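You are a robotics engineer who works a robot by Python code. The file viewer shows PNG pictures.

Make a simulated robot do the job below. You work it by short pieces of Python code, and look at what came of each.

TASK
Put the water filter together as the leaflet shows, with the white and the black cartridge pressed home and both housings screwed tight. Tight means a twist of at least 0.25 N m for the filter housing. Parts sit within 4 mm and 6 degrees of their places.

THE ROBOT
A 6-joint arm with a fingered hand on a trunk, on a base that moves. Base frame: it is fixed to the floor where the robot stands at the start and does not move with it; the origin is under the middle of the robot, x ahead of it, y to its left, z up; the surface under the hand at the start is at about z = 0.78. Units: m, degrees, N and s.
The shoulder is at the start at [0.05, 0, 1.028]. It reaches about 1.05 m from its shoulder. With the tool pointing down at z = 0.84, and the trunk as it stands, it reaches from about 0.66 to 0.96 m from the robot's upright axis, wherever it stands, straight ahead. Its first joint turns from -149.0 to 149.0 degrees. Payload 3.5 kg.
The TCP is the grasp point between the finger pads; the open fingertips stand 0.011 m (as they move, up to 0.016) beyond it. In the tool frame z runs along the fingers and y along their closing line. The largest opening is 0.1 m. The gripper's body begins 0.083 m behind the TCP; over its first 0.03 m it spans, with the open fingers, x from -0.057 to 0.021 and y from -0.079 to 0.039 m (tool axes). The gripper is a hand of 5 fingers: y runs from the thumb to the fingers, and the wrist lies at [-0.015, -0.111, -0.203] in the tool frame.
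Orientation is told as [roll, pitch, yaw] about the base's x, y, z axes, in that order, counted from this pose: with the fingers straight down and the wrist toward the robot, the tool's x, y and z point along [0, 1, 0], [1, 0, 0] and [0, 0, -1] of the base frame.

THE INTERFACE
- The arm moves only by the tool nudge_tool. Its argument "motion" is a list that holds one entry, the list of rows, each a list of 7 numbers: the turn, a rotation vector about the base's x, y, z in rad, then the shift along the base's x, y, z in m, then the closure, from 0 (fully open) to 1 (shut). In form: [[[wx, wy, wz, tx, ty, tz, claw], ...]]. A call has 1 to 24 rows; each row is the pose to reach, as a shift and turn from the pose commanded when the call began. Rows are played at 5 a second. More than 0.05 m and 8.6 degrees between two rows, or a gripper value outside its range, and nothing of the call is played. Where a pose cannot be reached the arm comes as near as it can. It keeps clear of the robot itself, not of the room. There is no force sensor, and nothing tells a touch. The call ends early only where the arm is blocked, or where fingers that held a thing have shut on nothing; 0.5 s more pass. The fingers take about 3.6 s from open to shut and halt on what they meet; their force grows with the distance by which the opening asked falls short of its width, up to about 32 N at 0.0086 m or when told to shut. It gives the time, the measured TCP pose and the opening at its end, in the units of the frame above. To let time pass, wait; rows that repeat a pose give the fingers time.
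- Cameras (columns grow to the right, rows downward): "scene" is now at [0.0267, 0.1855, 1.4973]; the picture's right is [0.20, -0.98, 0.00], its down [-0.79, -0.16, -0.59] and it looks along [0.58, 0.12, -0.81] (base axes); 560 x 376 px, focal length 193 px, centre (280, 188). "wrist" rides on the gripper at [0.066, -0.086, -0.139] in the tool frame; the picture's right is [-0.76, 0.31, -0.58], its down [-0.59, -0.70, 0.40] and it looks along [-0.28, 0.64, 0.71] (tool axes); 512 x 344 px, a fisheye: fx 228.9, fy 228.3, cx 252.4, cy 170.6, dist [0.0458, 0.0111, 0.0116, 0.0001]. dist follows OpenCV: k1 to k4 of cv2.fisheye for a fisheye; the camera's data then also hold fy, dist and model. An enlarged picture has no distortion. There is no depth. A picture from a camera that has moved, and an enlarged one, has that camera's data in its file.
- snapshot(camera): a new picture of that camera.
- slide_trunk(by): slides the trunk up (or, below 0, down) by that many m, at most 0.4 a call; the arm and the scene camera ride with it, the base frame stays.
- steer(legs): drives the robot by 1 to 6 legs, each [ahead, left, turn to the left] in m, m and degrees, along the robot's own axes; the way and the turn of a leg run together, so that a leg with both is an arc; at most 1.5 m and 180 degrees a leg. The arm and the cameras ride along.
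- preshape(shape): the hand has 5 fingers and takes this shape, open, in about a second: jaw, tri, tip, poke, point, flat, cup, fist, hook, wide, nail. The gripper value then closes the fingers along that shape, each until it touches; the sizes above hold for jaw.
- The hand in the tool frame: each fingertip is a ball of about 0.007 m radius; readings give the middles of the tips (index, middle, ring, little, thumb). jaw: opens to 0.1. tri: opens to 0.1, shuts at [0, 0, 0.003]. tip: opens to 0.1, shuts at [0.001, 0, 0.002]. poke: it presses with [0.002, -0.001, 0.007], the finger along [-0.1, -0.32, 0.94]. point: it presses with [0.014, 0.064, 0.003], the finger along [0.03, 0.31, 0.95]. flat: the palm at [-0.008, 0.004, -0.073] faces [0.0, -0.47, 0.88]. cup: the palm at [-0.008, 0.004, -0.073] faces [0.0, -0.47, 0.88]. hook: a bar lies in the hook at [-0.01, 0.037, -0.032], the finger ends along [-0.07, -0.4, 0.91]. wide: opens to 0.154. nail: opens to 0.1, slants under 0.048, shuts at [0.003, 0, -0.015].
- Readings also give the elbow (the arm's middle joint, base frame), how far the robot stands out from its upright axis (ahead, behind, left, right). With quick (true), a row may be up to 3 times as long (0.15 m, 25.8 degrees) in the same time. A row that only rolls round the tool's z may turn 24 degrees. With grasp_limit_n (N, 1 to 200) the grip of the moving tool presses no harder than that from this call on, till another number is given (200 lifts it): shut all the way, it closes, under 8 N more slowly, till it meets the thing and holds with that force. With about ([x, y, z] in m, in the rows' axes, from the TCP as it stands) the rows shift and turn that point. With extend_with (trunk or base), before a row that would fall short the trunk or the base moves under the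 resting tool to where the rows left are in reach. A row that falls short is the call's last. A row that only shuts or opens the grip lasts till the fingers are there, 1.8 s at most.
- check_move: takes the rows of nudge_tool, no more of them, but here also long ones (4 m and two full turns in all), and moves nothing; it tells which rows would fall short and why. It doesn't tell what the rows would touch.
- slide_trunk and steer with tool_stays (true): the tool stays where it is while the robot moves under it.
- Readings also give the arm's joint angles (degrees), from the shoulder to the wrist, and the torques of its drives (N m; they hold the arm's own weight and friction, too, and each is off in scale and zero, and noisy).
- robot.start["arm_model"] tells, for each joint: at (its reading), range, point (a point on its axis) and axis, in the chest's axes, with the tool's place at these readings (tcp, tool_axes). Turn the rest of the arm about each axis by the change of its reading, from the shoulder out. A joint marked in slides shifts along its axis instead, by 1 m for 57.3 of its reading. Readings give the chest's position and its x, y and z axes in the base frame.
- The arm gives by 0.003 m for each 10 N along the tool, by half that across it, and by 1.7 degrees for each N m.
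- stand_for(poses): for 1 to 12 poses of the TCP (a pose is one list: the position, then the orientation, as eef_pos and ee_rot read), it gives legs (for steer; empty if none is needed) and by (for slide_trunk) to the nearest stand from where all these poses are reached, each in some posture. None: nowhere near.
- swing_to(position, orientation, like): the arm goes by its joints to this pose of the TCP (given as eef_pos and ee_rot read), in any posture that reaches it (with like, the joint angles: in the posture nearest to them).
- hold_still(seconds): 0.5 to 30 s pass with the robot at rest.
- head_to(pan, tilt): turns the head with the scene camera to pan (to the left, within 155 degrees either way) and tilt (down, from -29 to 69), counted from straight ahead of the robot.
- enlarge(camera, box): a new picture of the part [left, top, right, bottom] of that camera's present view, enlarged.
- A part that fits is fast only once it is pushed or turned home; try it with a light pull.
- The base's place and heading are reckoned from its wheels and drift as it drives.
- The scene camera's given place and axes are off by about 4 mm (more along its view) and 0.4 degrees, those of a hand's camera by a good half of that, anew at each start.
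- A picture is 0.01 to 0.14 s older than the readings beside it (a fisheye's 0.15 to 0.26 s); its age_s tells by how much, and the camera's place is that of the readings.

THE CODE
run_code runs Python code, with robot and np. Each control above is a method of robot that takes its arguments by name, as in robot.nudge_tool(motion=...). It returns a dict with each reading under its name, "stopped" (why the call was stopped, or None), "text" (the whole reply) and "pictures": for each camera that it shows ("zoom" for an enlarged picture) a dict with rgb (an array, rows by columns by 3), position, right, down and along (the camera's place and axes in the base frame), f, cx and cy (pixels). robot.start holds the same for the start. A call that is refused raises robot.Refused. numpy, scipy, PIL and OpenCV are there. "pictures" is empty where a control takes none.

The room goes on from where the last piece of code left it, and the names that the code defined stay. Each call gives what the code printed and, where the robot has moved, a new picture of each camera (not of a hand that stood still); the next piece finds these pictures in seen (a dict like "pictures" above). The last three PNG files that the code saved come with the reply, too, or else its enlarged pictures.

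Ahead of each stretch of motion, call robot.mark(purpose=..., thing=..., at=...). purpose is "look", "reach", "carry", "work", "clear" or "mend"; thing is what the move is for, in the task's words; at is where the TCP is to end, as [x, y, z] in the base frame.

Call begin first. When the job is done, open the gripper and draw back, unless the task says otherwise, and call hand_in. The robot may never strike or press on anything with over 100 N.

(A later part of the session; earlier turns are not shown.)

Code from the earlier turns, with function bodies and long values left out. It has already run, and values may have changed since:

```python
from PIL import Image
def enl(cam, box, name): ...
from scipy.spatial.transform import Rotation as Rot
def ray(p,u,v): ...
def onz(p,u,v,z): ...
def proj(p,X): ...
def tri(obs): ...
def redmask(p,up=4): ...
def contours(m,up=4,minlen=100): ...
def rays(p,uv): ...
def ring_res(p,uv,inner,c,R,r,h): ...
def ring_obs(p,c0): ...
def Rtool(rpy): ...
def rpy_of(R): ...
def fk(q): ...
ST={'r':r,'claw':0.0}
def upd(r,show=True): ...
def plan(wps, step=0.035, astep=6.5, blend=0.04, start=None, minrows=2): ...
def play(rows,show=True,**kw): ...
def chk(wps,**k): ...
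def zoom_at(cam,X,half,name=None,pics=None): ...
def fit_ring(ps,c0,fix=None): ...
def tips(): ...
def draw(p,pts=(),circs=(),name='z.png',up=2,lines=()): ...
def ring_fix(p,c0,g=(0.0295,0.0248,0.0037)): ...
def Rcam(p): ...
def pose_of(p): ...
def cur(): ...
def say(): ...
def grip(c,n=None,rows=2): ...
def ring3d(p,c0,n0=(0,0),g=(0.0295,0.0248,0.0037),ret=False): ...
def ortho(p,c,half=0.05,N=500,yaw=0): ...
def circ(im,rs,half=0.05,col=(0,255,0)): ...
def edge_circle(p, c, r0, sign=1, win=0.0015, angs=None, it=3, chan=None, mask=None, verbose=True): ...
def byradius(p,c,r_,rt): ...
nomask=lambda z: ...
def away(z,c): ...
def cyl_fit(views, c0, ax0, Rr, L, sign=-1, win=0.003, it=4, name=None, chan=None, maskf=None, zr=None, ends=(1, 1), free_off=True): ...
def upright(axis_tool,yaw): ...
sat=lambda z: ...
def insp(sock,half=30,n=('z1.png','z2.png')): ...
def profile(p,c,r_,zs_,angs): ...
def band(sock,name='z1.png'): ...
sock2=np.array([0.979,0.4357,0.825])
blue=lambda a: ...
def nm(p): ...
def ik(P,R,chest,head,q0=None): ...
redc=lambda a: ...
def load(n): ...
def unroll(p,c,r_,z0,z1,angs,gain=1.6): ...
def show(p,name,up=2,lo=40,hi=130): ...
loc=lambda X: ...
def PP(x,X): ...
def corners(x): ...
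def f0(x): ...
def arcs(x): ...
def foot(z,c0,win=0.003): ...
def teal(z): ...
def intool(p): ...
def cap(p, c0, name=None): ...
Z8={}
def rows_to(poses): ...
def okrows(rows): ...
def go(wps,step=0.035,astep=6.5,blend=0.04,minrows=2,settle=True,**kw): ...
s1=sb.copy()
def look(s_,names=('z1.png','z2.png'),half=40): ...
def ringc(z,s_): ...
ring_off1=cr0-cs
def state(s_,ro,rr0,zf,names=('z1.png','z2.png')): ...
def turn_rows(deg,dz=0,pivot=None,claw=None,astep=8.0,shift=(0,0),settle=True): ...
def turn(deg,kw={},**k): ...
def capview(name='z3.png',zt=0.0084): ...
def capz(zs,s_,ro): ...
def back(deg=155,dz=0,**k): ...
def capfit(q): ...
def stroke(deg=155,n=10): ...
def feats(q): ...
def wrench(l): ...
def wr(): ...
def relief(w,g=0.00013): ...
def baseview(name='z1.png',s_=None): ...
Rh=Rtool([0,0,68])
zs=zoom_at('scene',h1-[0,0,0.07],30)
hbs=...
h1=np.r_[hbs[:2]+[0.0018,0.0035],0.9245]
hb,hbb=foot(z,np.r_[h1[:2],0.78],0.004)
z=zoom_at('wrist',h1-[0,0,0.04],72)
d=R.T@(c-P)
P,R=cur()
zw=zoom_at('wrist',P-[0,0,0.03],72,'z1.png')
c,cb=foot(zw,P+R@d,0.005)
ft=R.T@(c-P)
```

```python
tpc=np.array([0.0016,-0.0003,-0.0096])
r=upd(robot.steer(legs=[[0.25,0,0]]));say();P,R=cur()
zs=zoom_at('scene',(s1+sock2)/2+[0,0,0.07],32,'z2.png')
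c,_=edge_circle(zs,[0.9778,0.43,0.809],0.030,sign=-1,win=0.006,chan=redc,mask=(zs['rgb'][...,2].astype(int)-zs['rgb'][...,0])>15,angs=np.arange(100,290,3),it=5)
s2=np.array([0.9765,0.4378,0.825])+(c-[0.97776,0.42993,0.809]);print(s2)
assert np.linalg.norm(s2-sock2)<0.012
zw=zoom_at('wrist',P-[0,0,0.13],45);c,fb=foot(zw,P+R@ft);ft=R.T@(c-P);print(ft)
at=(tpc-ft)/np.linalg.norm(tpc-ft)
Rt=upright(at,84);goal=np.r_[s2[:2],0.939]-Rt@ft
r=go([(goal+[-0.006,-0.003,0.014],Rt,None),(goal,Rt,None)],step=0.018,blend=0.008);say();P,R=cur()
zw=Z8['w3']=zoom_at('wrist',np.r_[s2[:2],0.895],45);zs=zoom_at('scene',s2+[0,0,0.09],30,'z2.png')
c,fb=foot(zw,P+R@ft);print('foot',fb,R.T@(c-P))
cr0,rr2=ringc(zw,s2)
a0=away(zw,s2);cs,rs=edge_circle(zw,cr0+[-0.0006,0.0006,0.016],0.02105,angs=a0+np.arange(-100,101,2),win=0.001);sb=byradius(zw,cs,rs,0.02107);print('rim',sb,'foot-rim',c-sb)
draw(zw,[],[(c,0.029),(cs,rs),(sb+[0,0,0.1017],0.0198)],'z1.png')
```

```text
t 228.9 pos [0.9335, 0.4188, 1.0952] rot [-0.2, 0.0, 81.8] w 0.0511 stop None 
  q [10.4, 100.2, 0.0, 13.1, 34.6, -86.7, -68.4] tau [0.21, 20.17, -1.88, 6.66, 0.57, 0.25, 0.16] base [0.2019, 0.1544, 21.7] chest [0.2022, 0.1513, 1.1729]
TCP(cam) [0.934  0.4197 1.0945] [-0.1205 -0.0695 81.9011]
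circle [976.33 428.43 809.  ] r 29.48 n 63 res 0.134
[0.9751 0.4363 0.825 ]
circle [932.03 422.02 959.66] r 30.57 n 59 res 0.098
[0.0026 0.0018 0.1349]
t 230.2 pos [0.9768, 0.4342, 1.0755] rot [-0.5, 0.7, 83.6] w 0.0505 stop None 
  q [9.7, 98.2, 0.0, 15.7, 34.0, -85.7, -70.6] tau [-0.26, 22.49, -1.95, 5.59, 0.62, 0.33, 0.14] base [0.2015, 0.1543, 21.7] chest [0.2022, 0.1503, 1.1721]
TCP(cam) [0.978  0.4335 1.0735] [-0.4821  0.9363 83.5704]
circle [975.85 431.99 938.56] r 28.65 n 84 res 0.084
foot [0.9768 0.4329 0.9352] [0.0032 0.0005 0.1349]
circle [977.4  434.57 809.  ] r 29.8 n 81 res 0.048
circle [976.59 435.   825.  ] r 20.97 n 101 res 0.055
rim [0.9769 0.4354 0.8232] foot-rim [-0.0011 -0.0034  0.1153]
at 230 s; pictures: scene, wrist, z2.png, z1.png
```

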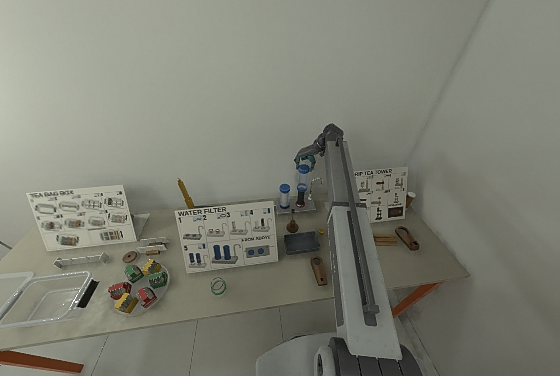

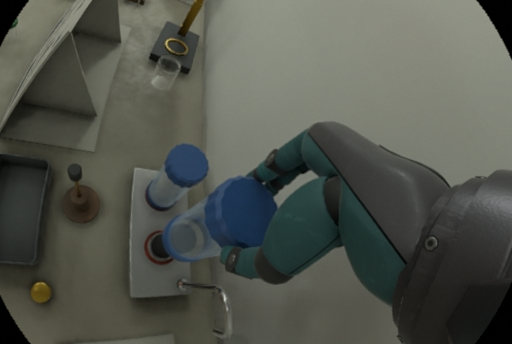

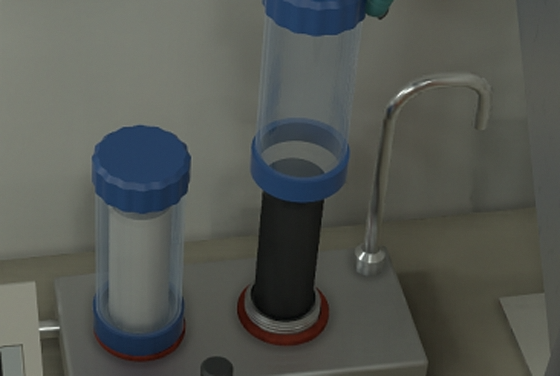

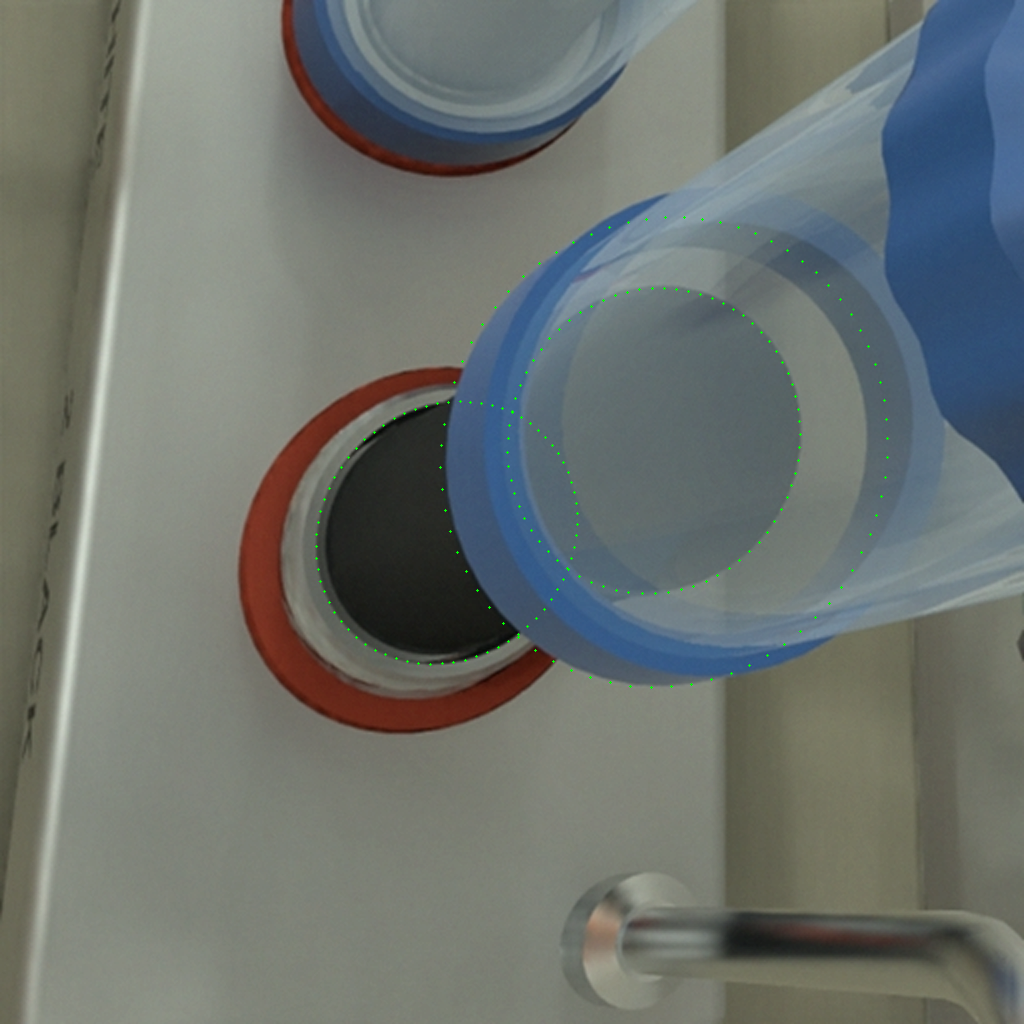

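```python
bg=lambda a:a[...,2]-a[...,1]
def foot(z,c0,win=0.003):
    c,r_=edge_circle(z,c0,0.029,sign=-1,chan=lambda a:np.clip(bg(a),-5,14),mask=teal(z),win=win,angs=away(z,c0)+np.arange(-82,83,2),it=4);return c,byradius(z,c,r_,0.029)
c,fb=foot(zw,P+R@ft);ft=R.T@(c-P);print(ft,c-sb)
ring_off2=cr0-cs;s2=sb.copy();print(ring_off2)
at=(tpc-ft)/np.linalg.norm(tpc-ft)
Ra=upright(at,84);Rt=upright(at,100)
r=go([(s2+[0,0,0.111]-Ra@ft,Ra,None),(s2+[0,0,0.09]-Ra@ft,Ra,None),(s2+[0,0,0.010]-Rt@ft,Rt,None)],step=0.011,blend=0.002);say();P,R=cur();wr()
s2[2]=0.825
zw,zs=look(s2)
c,fb=foot(zw,P+R@ft);print('foot',fb,R.T@(c-P))
cr,rr=ringc(zw,s2)
sb=byradius(zw,cr,rr,rr2*21.07/20.97)-ring_off2;print('foot-rim',c-sb,c-(cr-ring_off2))
draw(zw,[],[(c,0.029),(cr,rr)],'z1.png',up=1);q=capview(zt=0.0096)
```

```text
circle [976.23 432.44 938.56] r 29.04 n 81 res 0.051
[0.0028 0.001  0.1349] [-0.0007 -0.0029  0.1153]
[ 0.0008 -0.0004 -0.016 ]
t 233.1 pos [0.9767, 0.4388, 0.9694] rot [-0.6, 0.4, 100.1] w 0.0505 stop None 
  q [9.6, 90.1, 0.0, 17.1, 36.6, -88.5, -88.8] tau [-0.01, 22.07, -1.25, 1.21, 0.72, 0.14, 0.16] base [0.2015, 0.1543, 21.7] chest [0.2023, 0.1503, 1.1721]
TCP(cam) [0.9773 0.4386 0.969 ] [ -0.4699   0.4395 100.1568]
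   F [0.2 0.1 0.3] M [ 0.06 -0.03 -0.09] +- 0.08
circle [975.63 438.35 834.08] r 29.19 n 82 res 0.039
foot [0.9753 0.4377 0.8359] [0.0028 0.0011 0.1349]
circle [975.2  436.39 809.  ] r 29.99 n 81 res 0.044
foot-rim [0.0013 0.0017 0.0086] [0.0012 0.0015 0.0091]
at 233 s; pictures: scene, wrist, z2.png, z1.png, z3.png
```

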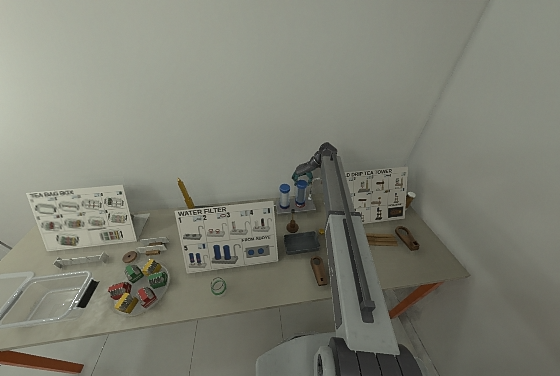

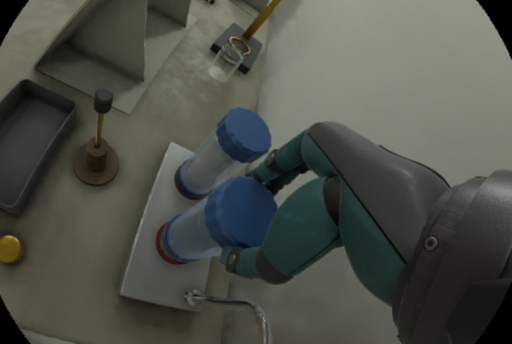

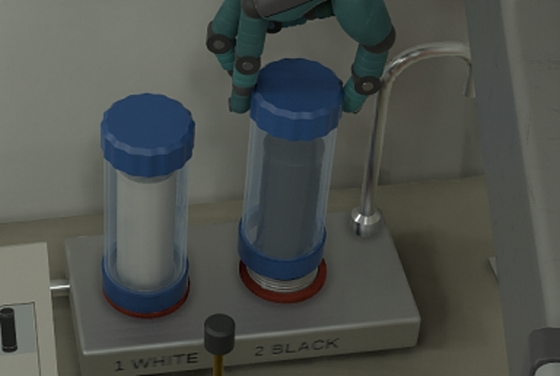

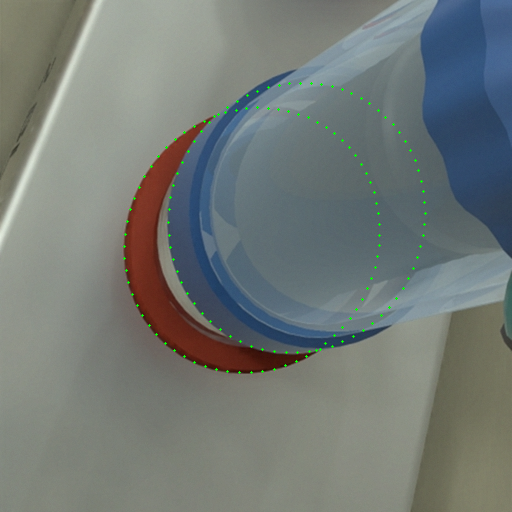

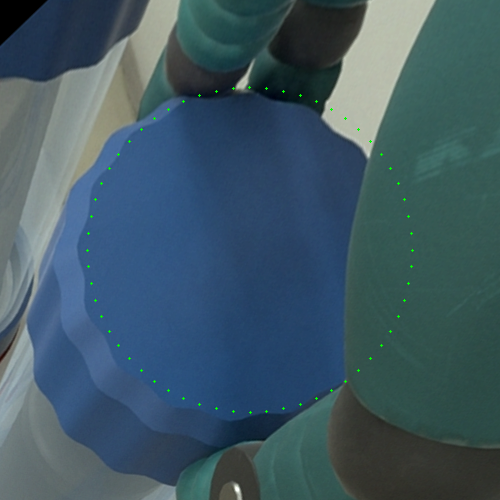

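```python
ft=R.T@(c-P)
r=go([(P+[-0.0011,-0.0013,-0.005],None,None),(P+[-0.0011,-0.0013,-0.0145],None,None)],step=0.005,blend=0.001);say();P,R=cur();w=wr()
s2=np.r_[sb[:2],0.825]
zw,zs=look(s2);Image.fromarray(zw['rgb']).save('z1.png');c,fb=foot(zw,P+R@ft);cr,rr=ringc(zw,s2);print(c-(cr-ring_off2),R.T@(c-P))
o=capz(zs,s2-[0,0.002,0],ring_off2)
```

```text
t 234.3 pos [0.9756, 0.4369, 0.9614] rot [-0.8, 0.3, 100.0] w 0.0506 stop None 
  q [9.7, 89.4, 0.0, 17.0, 36.6, -87.8, -89.2] tau [0.37, 13.28, -1.41, -0.67, -0.9, -0.26, 0.17] base [0.2015, 0.1543, 21.7] chest [0.2013, 0.1503, 1.1718]
TCP(cam) [0.9763 0.438  0.959 ] [-0.6922  0.4113 99.8843]
   F [ -1.6  -0.3 -10.5] M [-0.19  0.14 -0.09] +- 0.08
circle [975.14 437.15 824.07] r 29.08 n 81 res 0.051
circle [976.18 437.45 809.  ] r 29.91 n 75 res 0.033
[-0.0002 -0.0007 -0.0009] [0.003  0.0003 0.1349]
scene: foot, cap bottom, cap top [np.float64(0.8222), np.float64(0.947), np.float64(0.9686)]
at 234 s; pictures: scene, wrist, z2.png, z1.png
```

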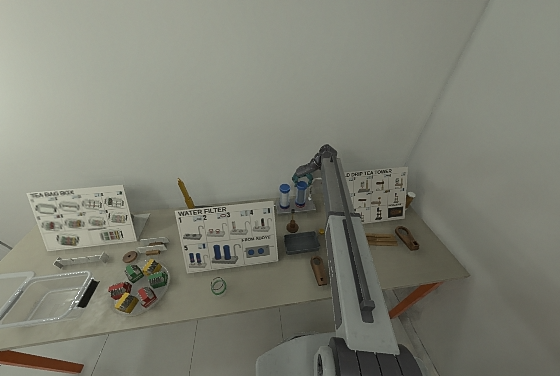

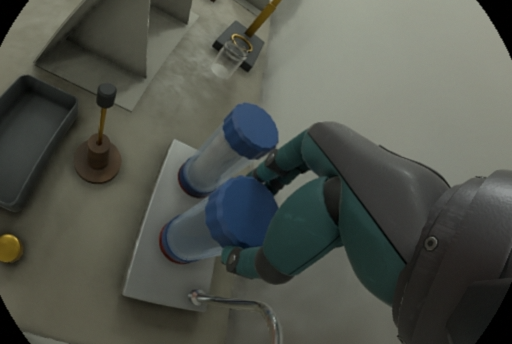

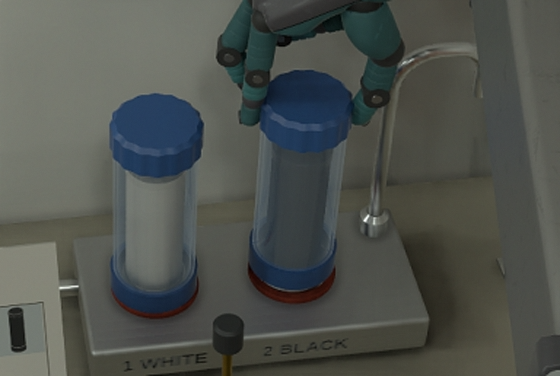

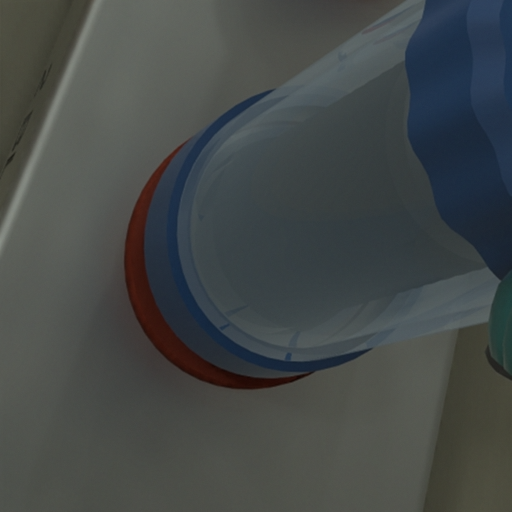

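```python
P,R=cur()
ys=list(range(101,113,1));print(ys);okrows(rows_to([(P,Rot.from_euler('z',y-100,degrees=True).as_matrix()@R) for y in ys]))
top_ok=okrows(turn_rows(5));print(top_ok)
robot.mark(purpose='work',thing='second filter housing',at=[0.976,0.437,0.95])
tp=np.array([0.003,-0.0018,-0.0084])
r=turn(-158);w=wr();baseview(s_=s2)
r=play([[0,0,0,0,0,0.003,ST['claw']],[0,0,0,0,0,0.003,0.27]]);wr()
DEG=163 if top_ok else 158
r=turn(DEG);wr()
zw,zs=look(s2);o=capz(zs,s2-[0,0.002,0],ring_off2);q=capview()
```

```text
[101, 102, 103, 104, 105, 106, 107, 108, 109, 110, 111, 112]
True
t 239.1 pos [0.9706, 0.432, 0.9592] rot [-0.3, 0.6, -57.4] w 0.0506 stop None 
  q [-6.3, 89.3, 0.0, 14.9, -36.4, -87.1, 86.4] tau [4.29, 13.96, -0.38, 0.66, -1.01, -0.13, 0.07] base [0.2015, 0.1543, 21.7] chest [0.201, 0.1522, 1.1712]
TCP(cam) [0.9708 0.4323 0.9588] [ -0.3736   0.4255 -57.4159]
   F [ 0.5 -5.6 -8.9] M [0.21 0.01 0.02] +- 0.08
t 241.6 pos [0.972, 0.4306, 0.9588] rot [-0.5, 0.3, -57.6] w 0.0742 stop None 
  q [-6.2, 89.2, 0.0, 14.9, -36.6, -87.1, 86.5] tau [0.17, 20.39, -0.69, 1.03, -1.06, 0.08, 0.13] base [0.2015, 0.1543, 21.7] chest [0.2017, 0.1523, 1.1724]
   F [ 0.4 -0.1 -0.5] M [-0.05  0.06 -0.08] +- 0.08
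t 246.4 pos [0.9747, 0.4353, 0.9581] rot [-0.6, 0.6, 105.2] w 0.0738 stop None 
  q [9.6, 89.3, 0.0, 17.5, 36.4, -90.7, -93.3] tau [0.05, 22.58, -1.28, 0.44, 0.52, -0.1, 0.21] base [0.2015, 0.1543, 21.7] chest [0.202, 0.152, 1.1724]
TCP(cam) [0.9756 0.4365 0.9551] [ -0.5703   0.6661 105.1631]
   F [-0.2  0.   1. ] M [-0.16  0.1  -0.06] +- 0.08
scene: foot, cap bottom, cap top [np.float64(0.8207), np.float64(0.9458), np.float64(0.9673)]
at 246 s; pictures: scene, wrist, z1.png, z2.png, z3.png
```

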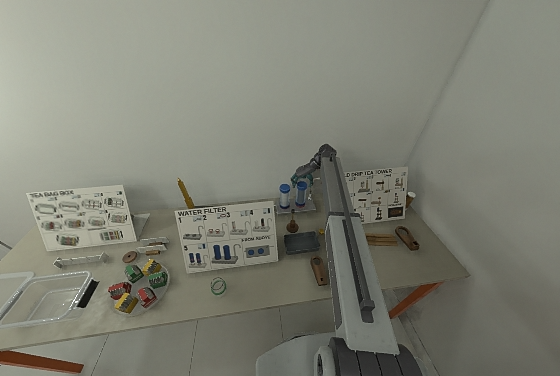

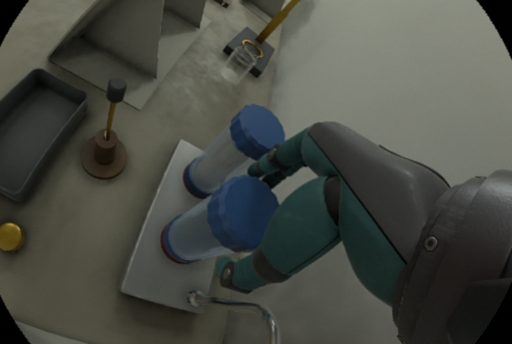

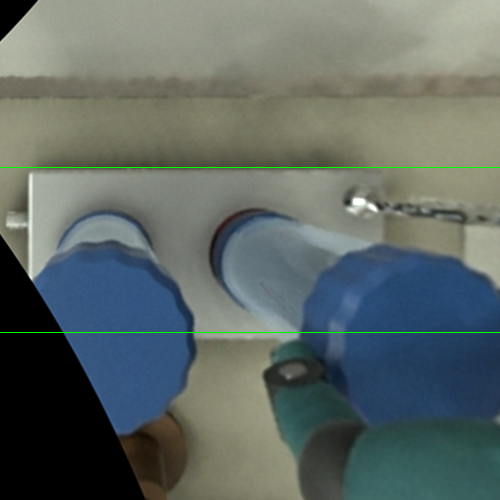

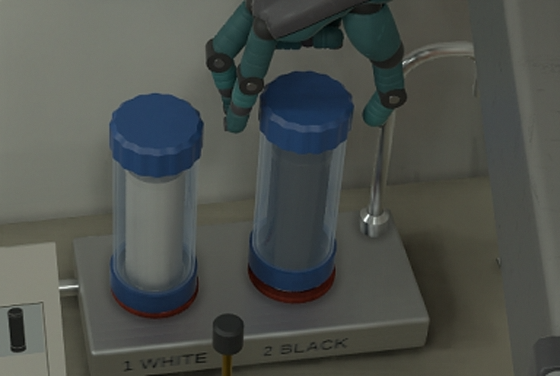

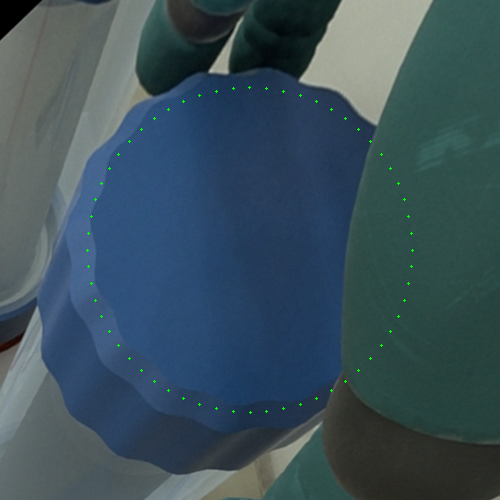

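```python
last=0.9673
for k in range(5):
    r=play([[0,0,0,-0.0002,0.0012,0.0008,0.6]]*2 if k==0 else [[0,0,0,0,0,0,0.6]],show=False,grasp_limit_n=10);wr()
    r=turn(-163,dz=-0.00136);wr()
    back(163)
    zw,zs=look(s2);o=capz(zs,s2-[0,0.002,0],ring_off2)
    if last-o[2]<0.0008: break
    last=o[2]
q=capview();baseview(s_=s2)
```

```text
F [-0.5 -0.6  0.6] M [ 0.07 -0.06  0.02] +- 0.08
t 252.3 pos [0.9704, 0.4313, 0.9571] rot [-0.4, 0.5, -57.5] w 0.0501 stop None 
  q [-6.3, 89.2, 0.0, 14.8, -36.4, -87.0, 86.7] tau [-0.42, 20.29, -1.47, -0.42, -1.14, -0.27, -0.04] base [0.2015, 0.1543, 21.7] chest [0.2019, 0.1524, 1.1725]
TCP(cam) [0.9706 0.4317 0.9564] [ -0.2732   0.6192 -57.578 ]
   F [-1.1  0.6 -0.1] M [-0.28  0.14 -0.01] +- 0.08
t 258.8 pos [0.9747, 0.4385, 0.9577] rot [-0.6, 0.6, 105.3] w 0.0729 stop None 
  q [9.5, 89.2, 0.0, 17.5, 36.4, -90.7, -93.4] tau [-0.32, 21.85, -1.27, 0.61, 0.52, -0.13, 0.11] base [0.2015, 0.1543, 21.7] chest [0.202, 0.152, 1.1724]
TCP(cam) [0.9752 0.4381 0.9565] [ -0.5548   0.6408 105.2764]
scene: foot, cap bottom, cap top [np.float64(0.8193), np.float64(0.9444), np.float64(0.966)]
   F [-0.3 -0.5 -0.2] M [-0.26  0.   -0.03] +- 0.08
t 265.1 pos [0.9716, 0.431, 0.9559] rot [-0.2, 0.5, -57.5] w 0.0487 stop None 
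  q [-6.3, 89.1, 0.0, 14.8, -36.4, -86.7, 86.8] tau [0.68, 19.66, -1.47, -1.37, -1.06, -0.48, -0.02] base [0.2015, 0.1543, 21.7] chest [0.2019, 0.1523, 1.1724]
TCP(cam) [0.9711 0.4311 0.9553] [ -0.1013   0.3899 -57.4901]
   F [-1.9 -0.8 -0.7] M [-0.    0.13 -0.03] +- 0.08
t 271.5 pos [0.9745, 0.4368, 0.9556] rot [-0.7, 0.6, 105.1] w 0.0729 stop None 
  q [9.6, 89.1, 0.0, 17.5, 36.4, -90.5, -93.4] tau [-0.25, 22.2, -1.73, 1.03, 0.55, -0.07, 0.21] base [0.2015, 0.1543, 21.7] chest [0.202, 0.152, 1.1724]
TCP(cam) [0.9757 0.4363 0.955 ] [ -0.6407   0.5713 105.0626]
scene: foot, cap bottom, cap top [np.float64(0.8179), np.float64(0.9431), np.float64(0.9646)]
   F [-1.7 -1.9  0.2] M [-0.1  -0.13 -0.06] +- 0.08
t 277.9 pos [0.9696, 0.4321, 0.9543] rot [-0.4, 0.7, -57.6] w 0.0499 stop None 
  q [-6.3, 88.9, 0.0, 14.9, -36.3, -86.9, 86.7] tau [-0.25, 21.22, -1.51, 0.7, -1.1, 0.24, -0.03] base [0.2015, 0.1543, 21.7] chest [0.2017, 0.1523, 1.1724]
TCP(cam) [0.9706 0.4318 0.9538] [ -0.3684   0.6795 -57.6598]
   F [0.2 0.1 0.5] M [-0.03  0.02  0.16] +- 0.08
t 284.4 pos [0.9756, 0.4388, 0.9536] rot [-0.4, 0.4, 105.4] w 0.0732 stop None 
  q [9.5, 89.0, 0.0, 17.6, 36.6, -90.8, -93.4] tau [0.0, 21.58, -1.5, 0.02, 0.52, -0.08, 0.05] base [0.2015, 0.1543, 21.7] chest [0.202, 0.152, 1.1724]
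TCP(cam) [0.9741 0.4377 0.954 ] [ -0.1805   0.3807 105.4343]
scene: foot, cap bottom, cap top [np.float64(0.8167), np.float64(0.9419), np.float64(0.9634)]
   F [-1.2 -1.6 -0.1] M [-0.15 -0.04 -0.01] +- 0.08
t 290.7 pos [0.9709, 0.432, 0.9525] rot [-0.2, 0.3, -57.8] w 0.0486 stop None 
  q [-6.4, 88.8, 0.0, 14.8, -36.6, -86.7, 87.3] tau [-1.32, 19.96, -1.07, -2.95, -0.69, -0.51, -0.03] base [0.2015, 0.1543, 21.7] chest [0.202, 0.1522, 1.1724]
TCP(cam) [0.971  0.4321 0.9521] [ -0.0485   0.429  -57.716 ]
   F [-3.6  1.7 -0.2] M [-0.1  -0.12  0.07] +- 0.08
t 297.0 pos [0.9752, 0.4387, 0.9536] rot [-0.6, 0.5, 105.2] w 0.0733 stop None 
  q [9.5, 88.9, 0.0, 17.5, 36.4, -90.4, -93.4] tau [-0.8, 21.45, -1.58, 0.39, 0.44, -0.03, 0.07] base [0.2015, 0.1543, 21.7] chest [0.2019, 0.152, 1.1724]
TCP(cam) [0.9747 0.4394 0.9515] [ -0.4092   0.5634 105.2256]
scene: foot, cap bottom, cap top [np.float64(0.8149), np.float64(0.9402), np.float64(0.9617)]
   F [-0.3 -0.5  0.5] M [-0.24 -0.03 -0.05] +- 0.08
t 303.4 pos [0.9705, 0.4324, 0.9514] rot [-0.3, 0.3, -57.7] w 0.049 stop None 
  q [-6.4, 88.7, 0.0, 14.8, -36.7, -86.7, 87.1] tau [-2.08, 20.28, -0.99, -1.16, -0.55, -0.35, 0.03] base [0.2015, 0.1543, 21.7] chest [0.2021, 0.1522, 1.1724]
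TCP(cam) [0.9711 0.4319 0.9499] [ -0.2358   0.2761 -57.6788]
   F [-1.9  2.9 -0. ] M [-0.16  0.09 -0.11] +- 0.08
t 310.2 pos [0.9744, 0.4376, 0.9523] rot [-0.4, 0.6, 105.5] w 0.0736 stop None 
  q [9.6, 88.8, 0.0, 17.5, 36.5, -90.6, -93.6] tau [-0.54, 21.06, -1.55, -0.3, 0.61, 0.07, 0.16] base [0.2015, 0.1543, 21.7] chest [0.2019, 0.152, 1.1724]
TCP(cam) [0.976  0.4377 0.9515] [ -0.4079   0.4851 105.4546]
scene: foot, cap bottom, cap top [np.float64(0.8132), np.float64(0.9384), np.float64(0.9599)]
at 310 s; pictures: scene, wrist, z2.png, z3.png, z1.png
```

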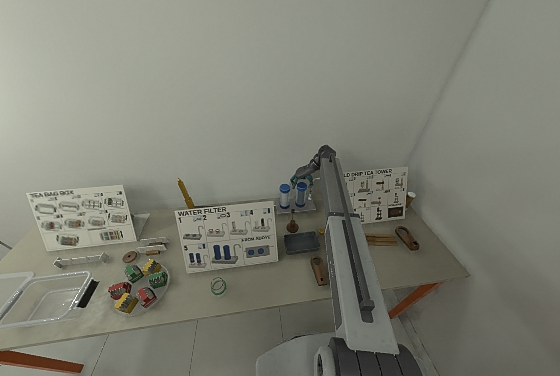

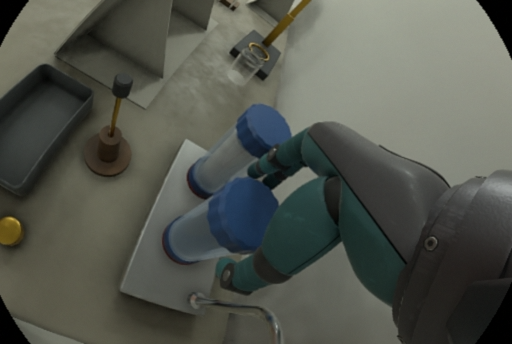

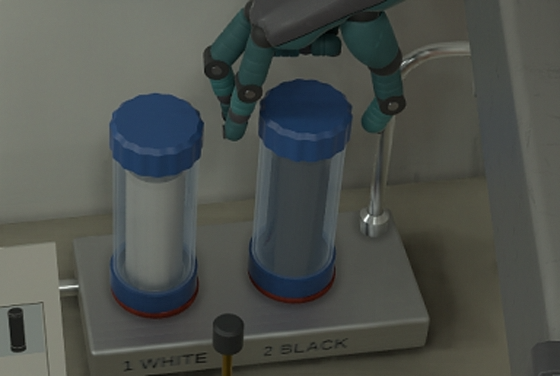

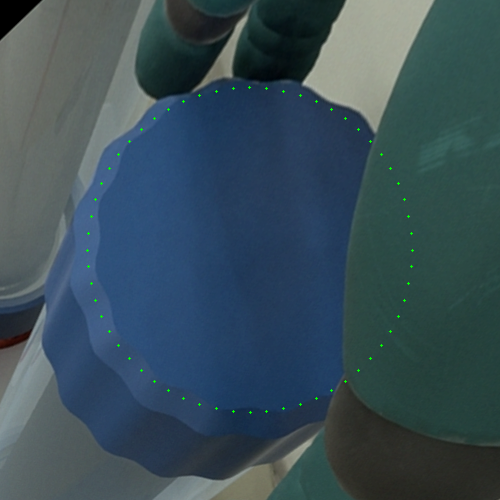

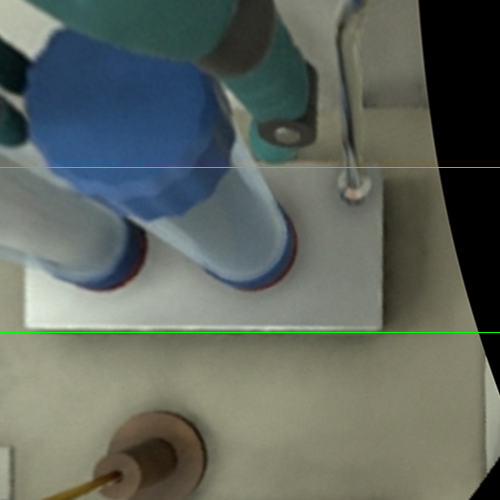

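```python
r=play([[0,0,0,0,0,0,0.75]],show=False,grasp_limit_n=12);wr()
r=turn(-115,dz=-0.001);w=wr();tot=115
while tot<160:
    r=turn(-8,kw=dict(grasp_limit_n=22),dz=-0.0001,shift=relief(w),astep=4,settle=False);tot+=8;print(tot);w=wr()
    if w[5]<-0.52: break
r=upd(robot.hold_still(seconds=0.5),show=False);wr();print(r['fingertips'])
q=capview();baseview(s_=s2)
```

```text
F [-1.  -1.8 -0.4] M [-0.05  0.01 -0.  ] +- 0.08
t 315.4 pos [0.9749, 0.4337, 0.9514] rot [-0.3, 0.3, -9.5] w 0.0484 stop None 
  q [-1.7, 88.5, 0.0, 10.9, -22.5, -58.6, 39.6] tau [1.17, 19.18, -1.28, -4.31, -1.02, -0.18, 0.09] base [0.2016, 0.1543, 21.7] chest [0.2021, 0.1525, 1.1724]
TCP(cam) [0.9746 0.4326 0.9496] [-0.1127  0.2808 -9.6628]
   F [-4.5 -1.1  0.8] M [-0.14 -0.2  -0.18] +- 0.11
t 316.5 pos [0.9746, 0.4338, 0.9517] rot [-0.4, 0.4, -17.5] w 0.0457 stop None 
  q [-2.9, 88.6, 0.0, 11.4, -27.0, -62.7, 49.0] tau [0.99, 18.59, -1.82, -4.62, -1.03, -0.47, 0.15] base [0.2015, 0.1543, 21.7] chest [0.2021, 0.1525, 1.1724]
TCP(cam) [0.9752 0.4332 0.9501] [ -0.2756   0.3276 -17.5226]
123
   F [-4.9 -0.8 -0.1] M [-0.18 -0.22 -0.26] +- 0.1
t 317.5 pos [0.9742, 0.4331, 0.9508] rot [-0.5, 0.3, -25.1] w 0.0442 stop None 
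  q [-3.9, 88.6, 0.0, 11.9, -30.4, -66.8, 57.1] tau [1.94, 18.74, -1.19, -2.36, -1.07, -0.35, 0.43] base [0.2015, 0.1543, 21.7] chest [0.2018, 0.1525, 1.1724]
TCP(cam) [0.9738 0.4332 0.9505] [ -0.37     0.3752 -24.8923]
131
   F [-2.6 -1.8 -0.7] M [ 0.05 -0.15 -0.46] +- 0.1
t 318.5 pos [0.9739, 0.433, 0.9507] rot [-0.5, 0.3, -32.4] w 0.0438 stop None 
  q [-4.7, 88.6, 0.0, 12.5, -33.0, -71.2, 64.9] tau [1.51, 18.46, -1.1, -4.52, -0.87, -0.91, 0.57] base [0.2016, 0.1543, 21.7] chest [0.2021, 0.1525, 1.1724]
TCP(cam) [0.9748 0.4329 0.9507] [ -0.36     0.3279 -32.5604]
139
   F [-4.8 -1.  -0.8] M [ 0.08 -0.23 -0.64] +- 0.09
   F [-3.2 -0.2  0.8] M [ 0.15  0.16 -0.73] +- 0.09
[[0.0101, 0.0296, 0.0042], [-0.0086, 0.0306, 0.0036], [-0.0235, -0.018, -0.0553], [-0.0321, -0.0169, -0.0626], [-0.0043, -0.0354, 0.0027]]
at 319 s; pictures: scene, wrist, z3.png, z1.png
```

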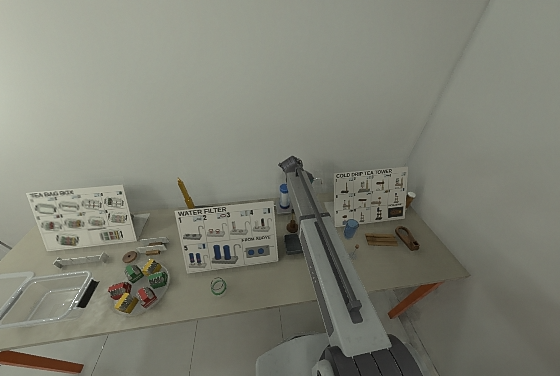

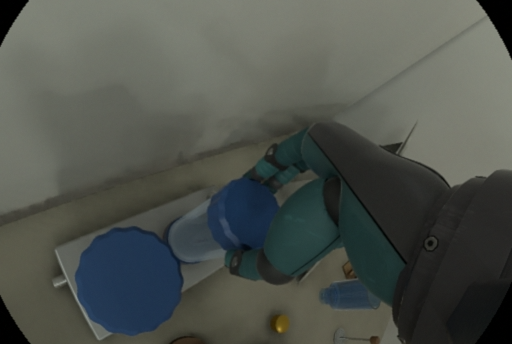

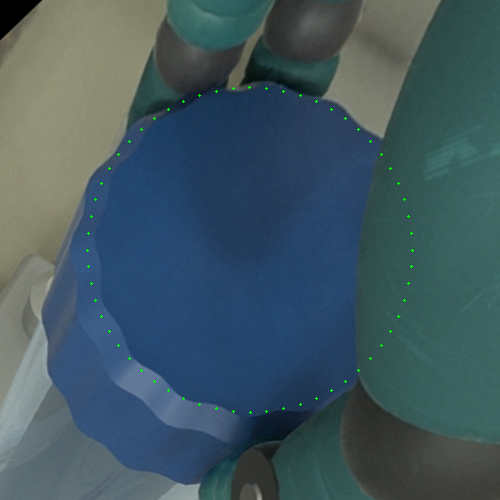

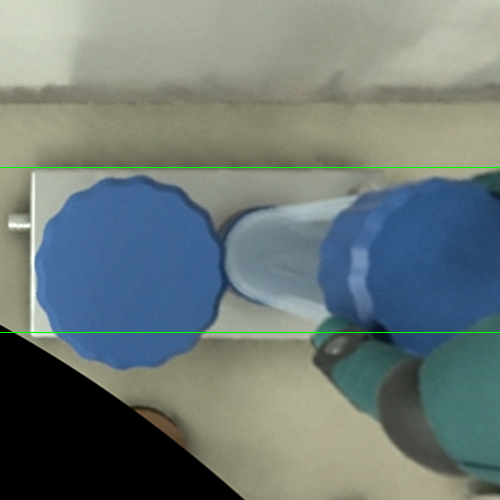

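```python
robot.mark(purpose='clear',thing='second filter housing',at=[0.86,0.30,1.13])
r=play([[0,0,0,0,0,0,0.26]]);P,R=cur()
r=go([(P+[0,0,0.08],None,None),([0.86,0.30,1.13],Rtool([0,0,10]),0.0)],step=0.03,blend=0.03);say()
zs=zoom_at('scene',(s1+s2)/2+[0,0,0.06],32,'z1.png');capz(zs,s2-[0,0.002,0],ring_off2);capz(zs,s1-[0.001,0.002,0],ring_off1)
zoom_at('wrist',(s1+s2)/2+[0,0,0.06],60,'z2.png')
enl('scene',[170,160,450,310],'z3.png');
```

```text
t 320.7 pos [0.9723, 0.4327, 0.9515] rot [-0.6, 0.3, -33.8] w 0.0745 stop None 
  q [-4.9, 88.5, 0.0, 12.6, -33.3, -71.9, 66.0] tau [0.07, 19.46, -0.8, -0.33, -1.0, 0.39, 0.05] base [0.2015, 0.1543, 21.7] chest [0.2017, 0.1523, 1.1724]
t 323.9 pos [0.8596, 0.299, 1.1292] rot [-0.3, 0.1, 9.9] w 0.0987 stop None 
  q [10.9, 107.3, 0.0, 3.4, -0.8, -70.5, 1.0] tau [0.06, 15.89, -0.9, 9.89, -0.25, 0.82, 0.14] base [0.2015, 0.1543, 21.7] chest [0.2014, 0.1518, 1.1724]
TCP(cam) [0.8598 0.2983 1.1294] [-0.1955  0.1115  9.8359]
scene: foot, cap bottom, cap top [np.float64(0.8125), np.float64(0.9374), np.float64(0.9591)]
scene: foot, cap bottom, cap top [np.float64(0.8124), np.float64(0.9374), np.float64(0.9591)]
z3.png (376, 560, 3) {'position': array([0.1772, 0.3169, 1.6584]), 'right': array([ 0.287 , -0.9579,  0.0004]), 'down': array([-0.6415, -0.1925, -0.7425]), 'along': array([ 0.7114,  0.2129, -0.6698]), 'f': 385.8, 'cx': 220.0, 'cy': 94.0, 'age_s': 0.046}
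at 324 s; pictures: scene, wrist, z1.png, z2.png, z3.png
```

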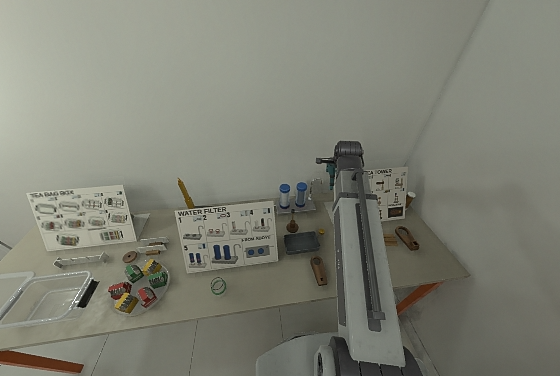

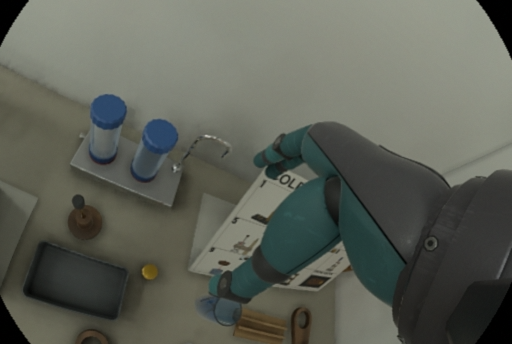

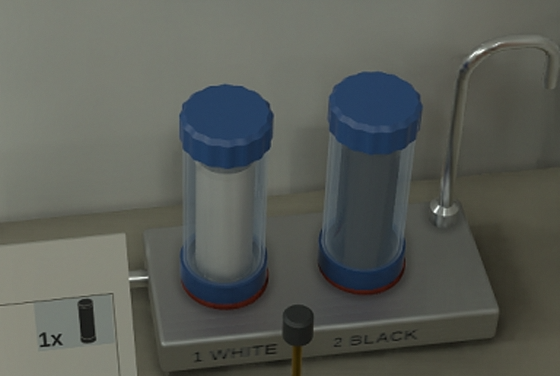

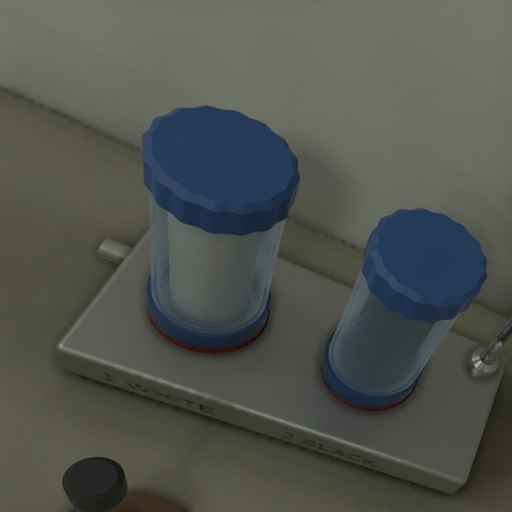

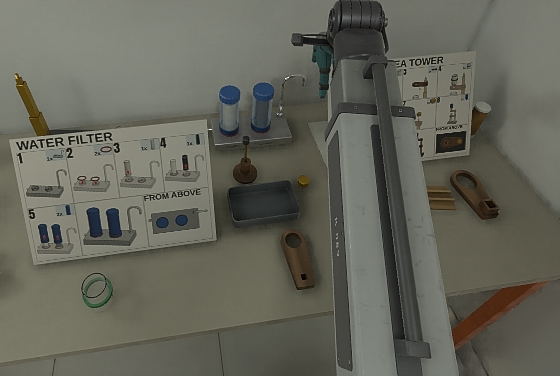

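Request:
hand_in()

```text
Handed in.
```

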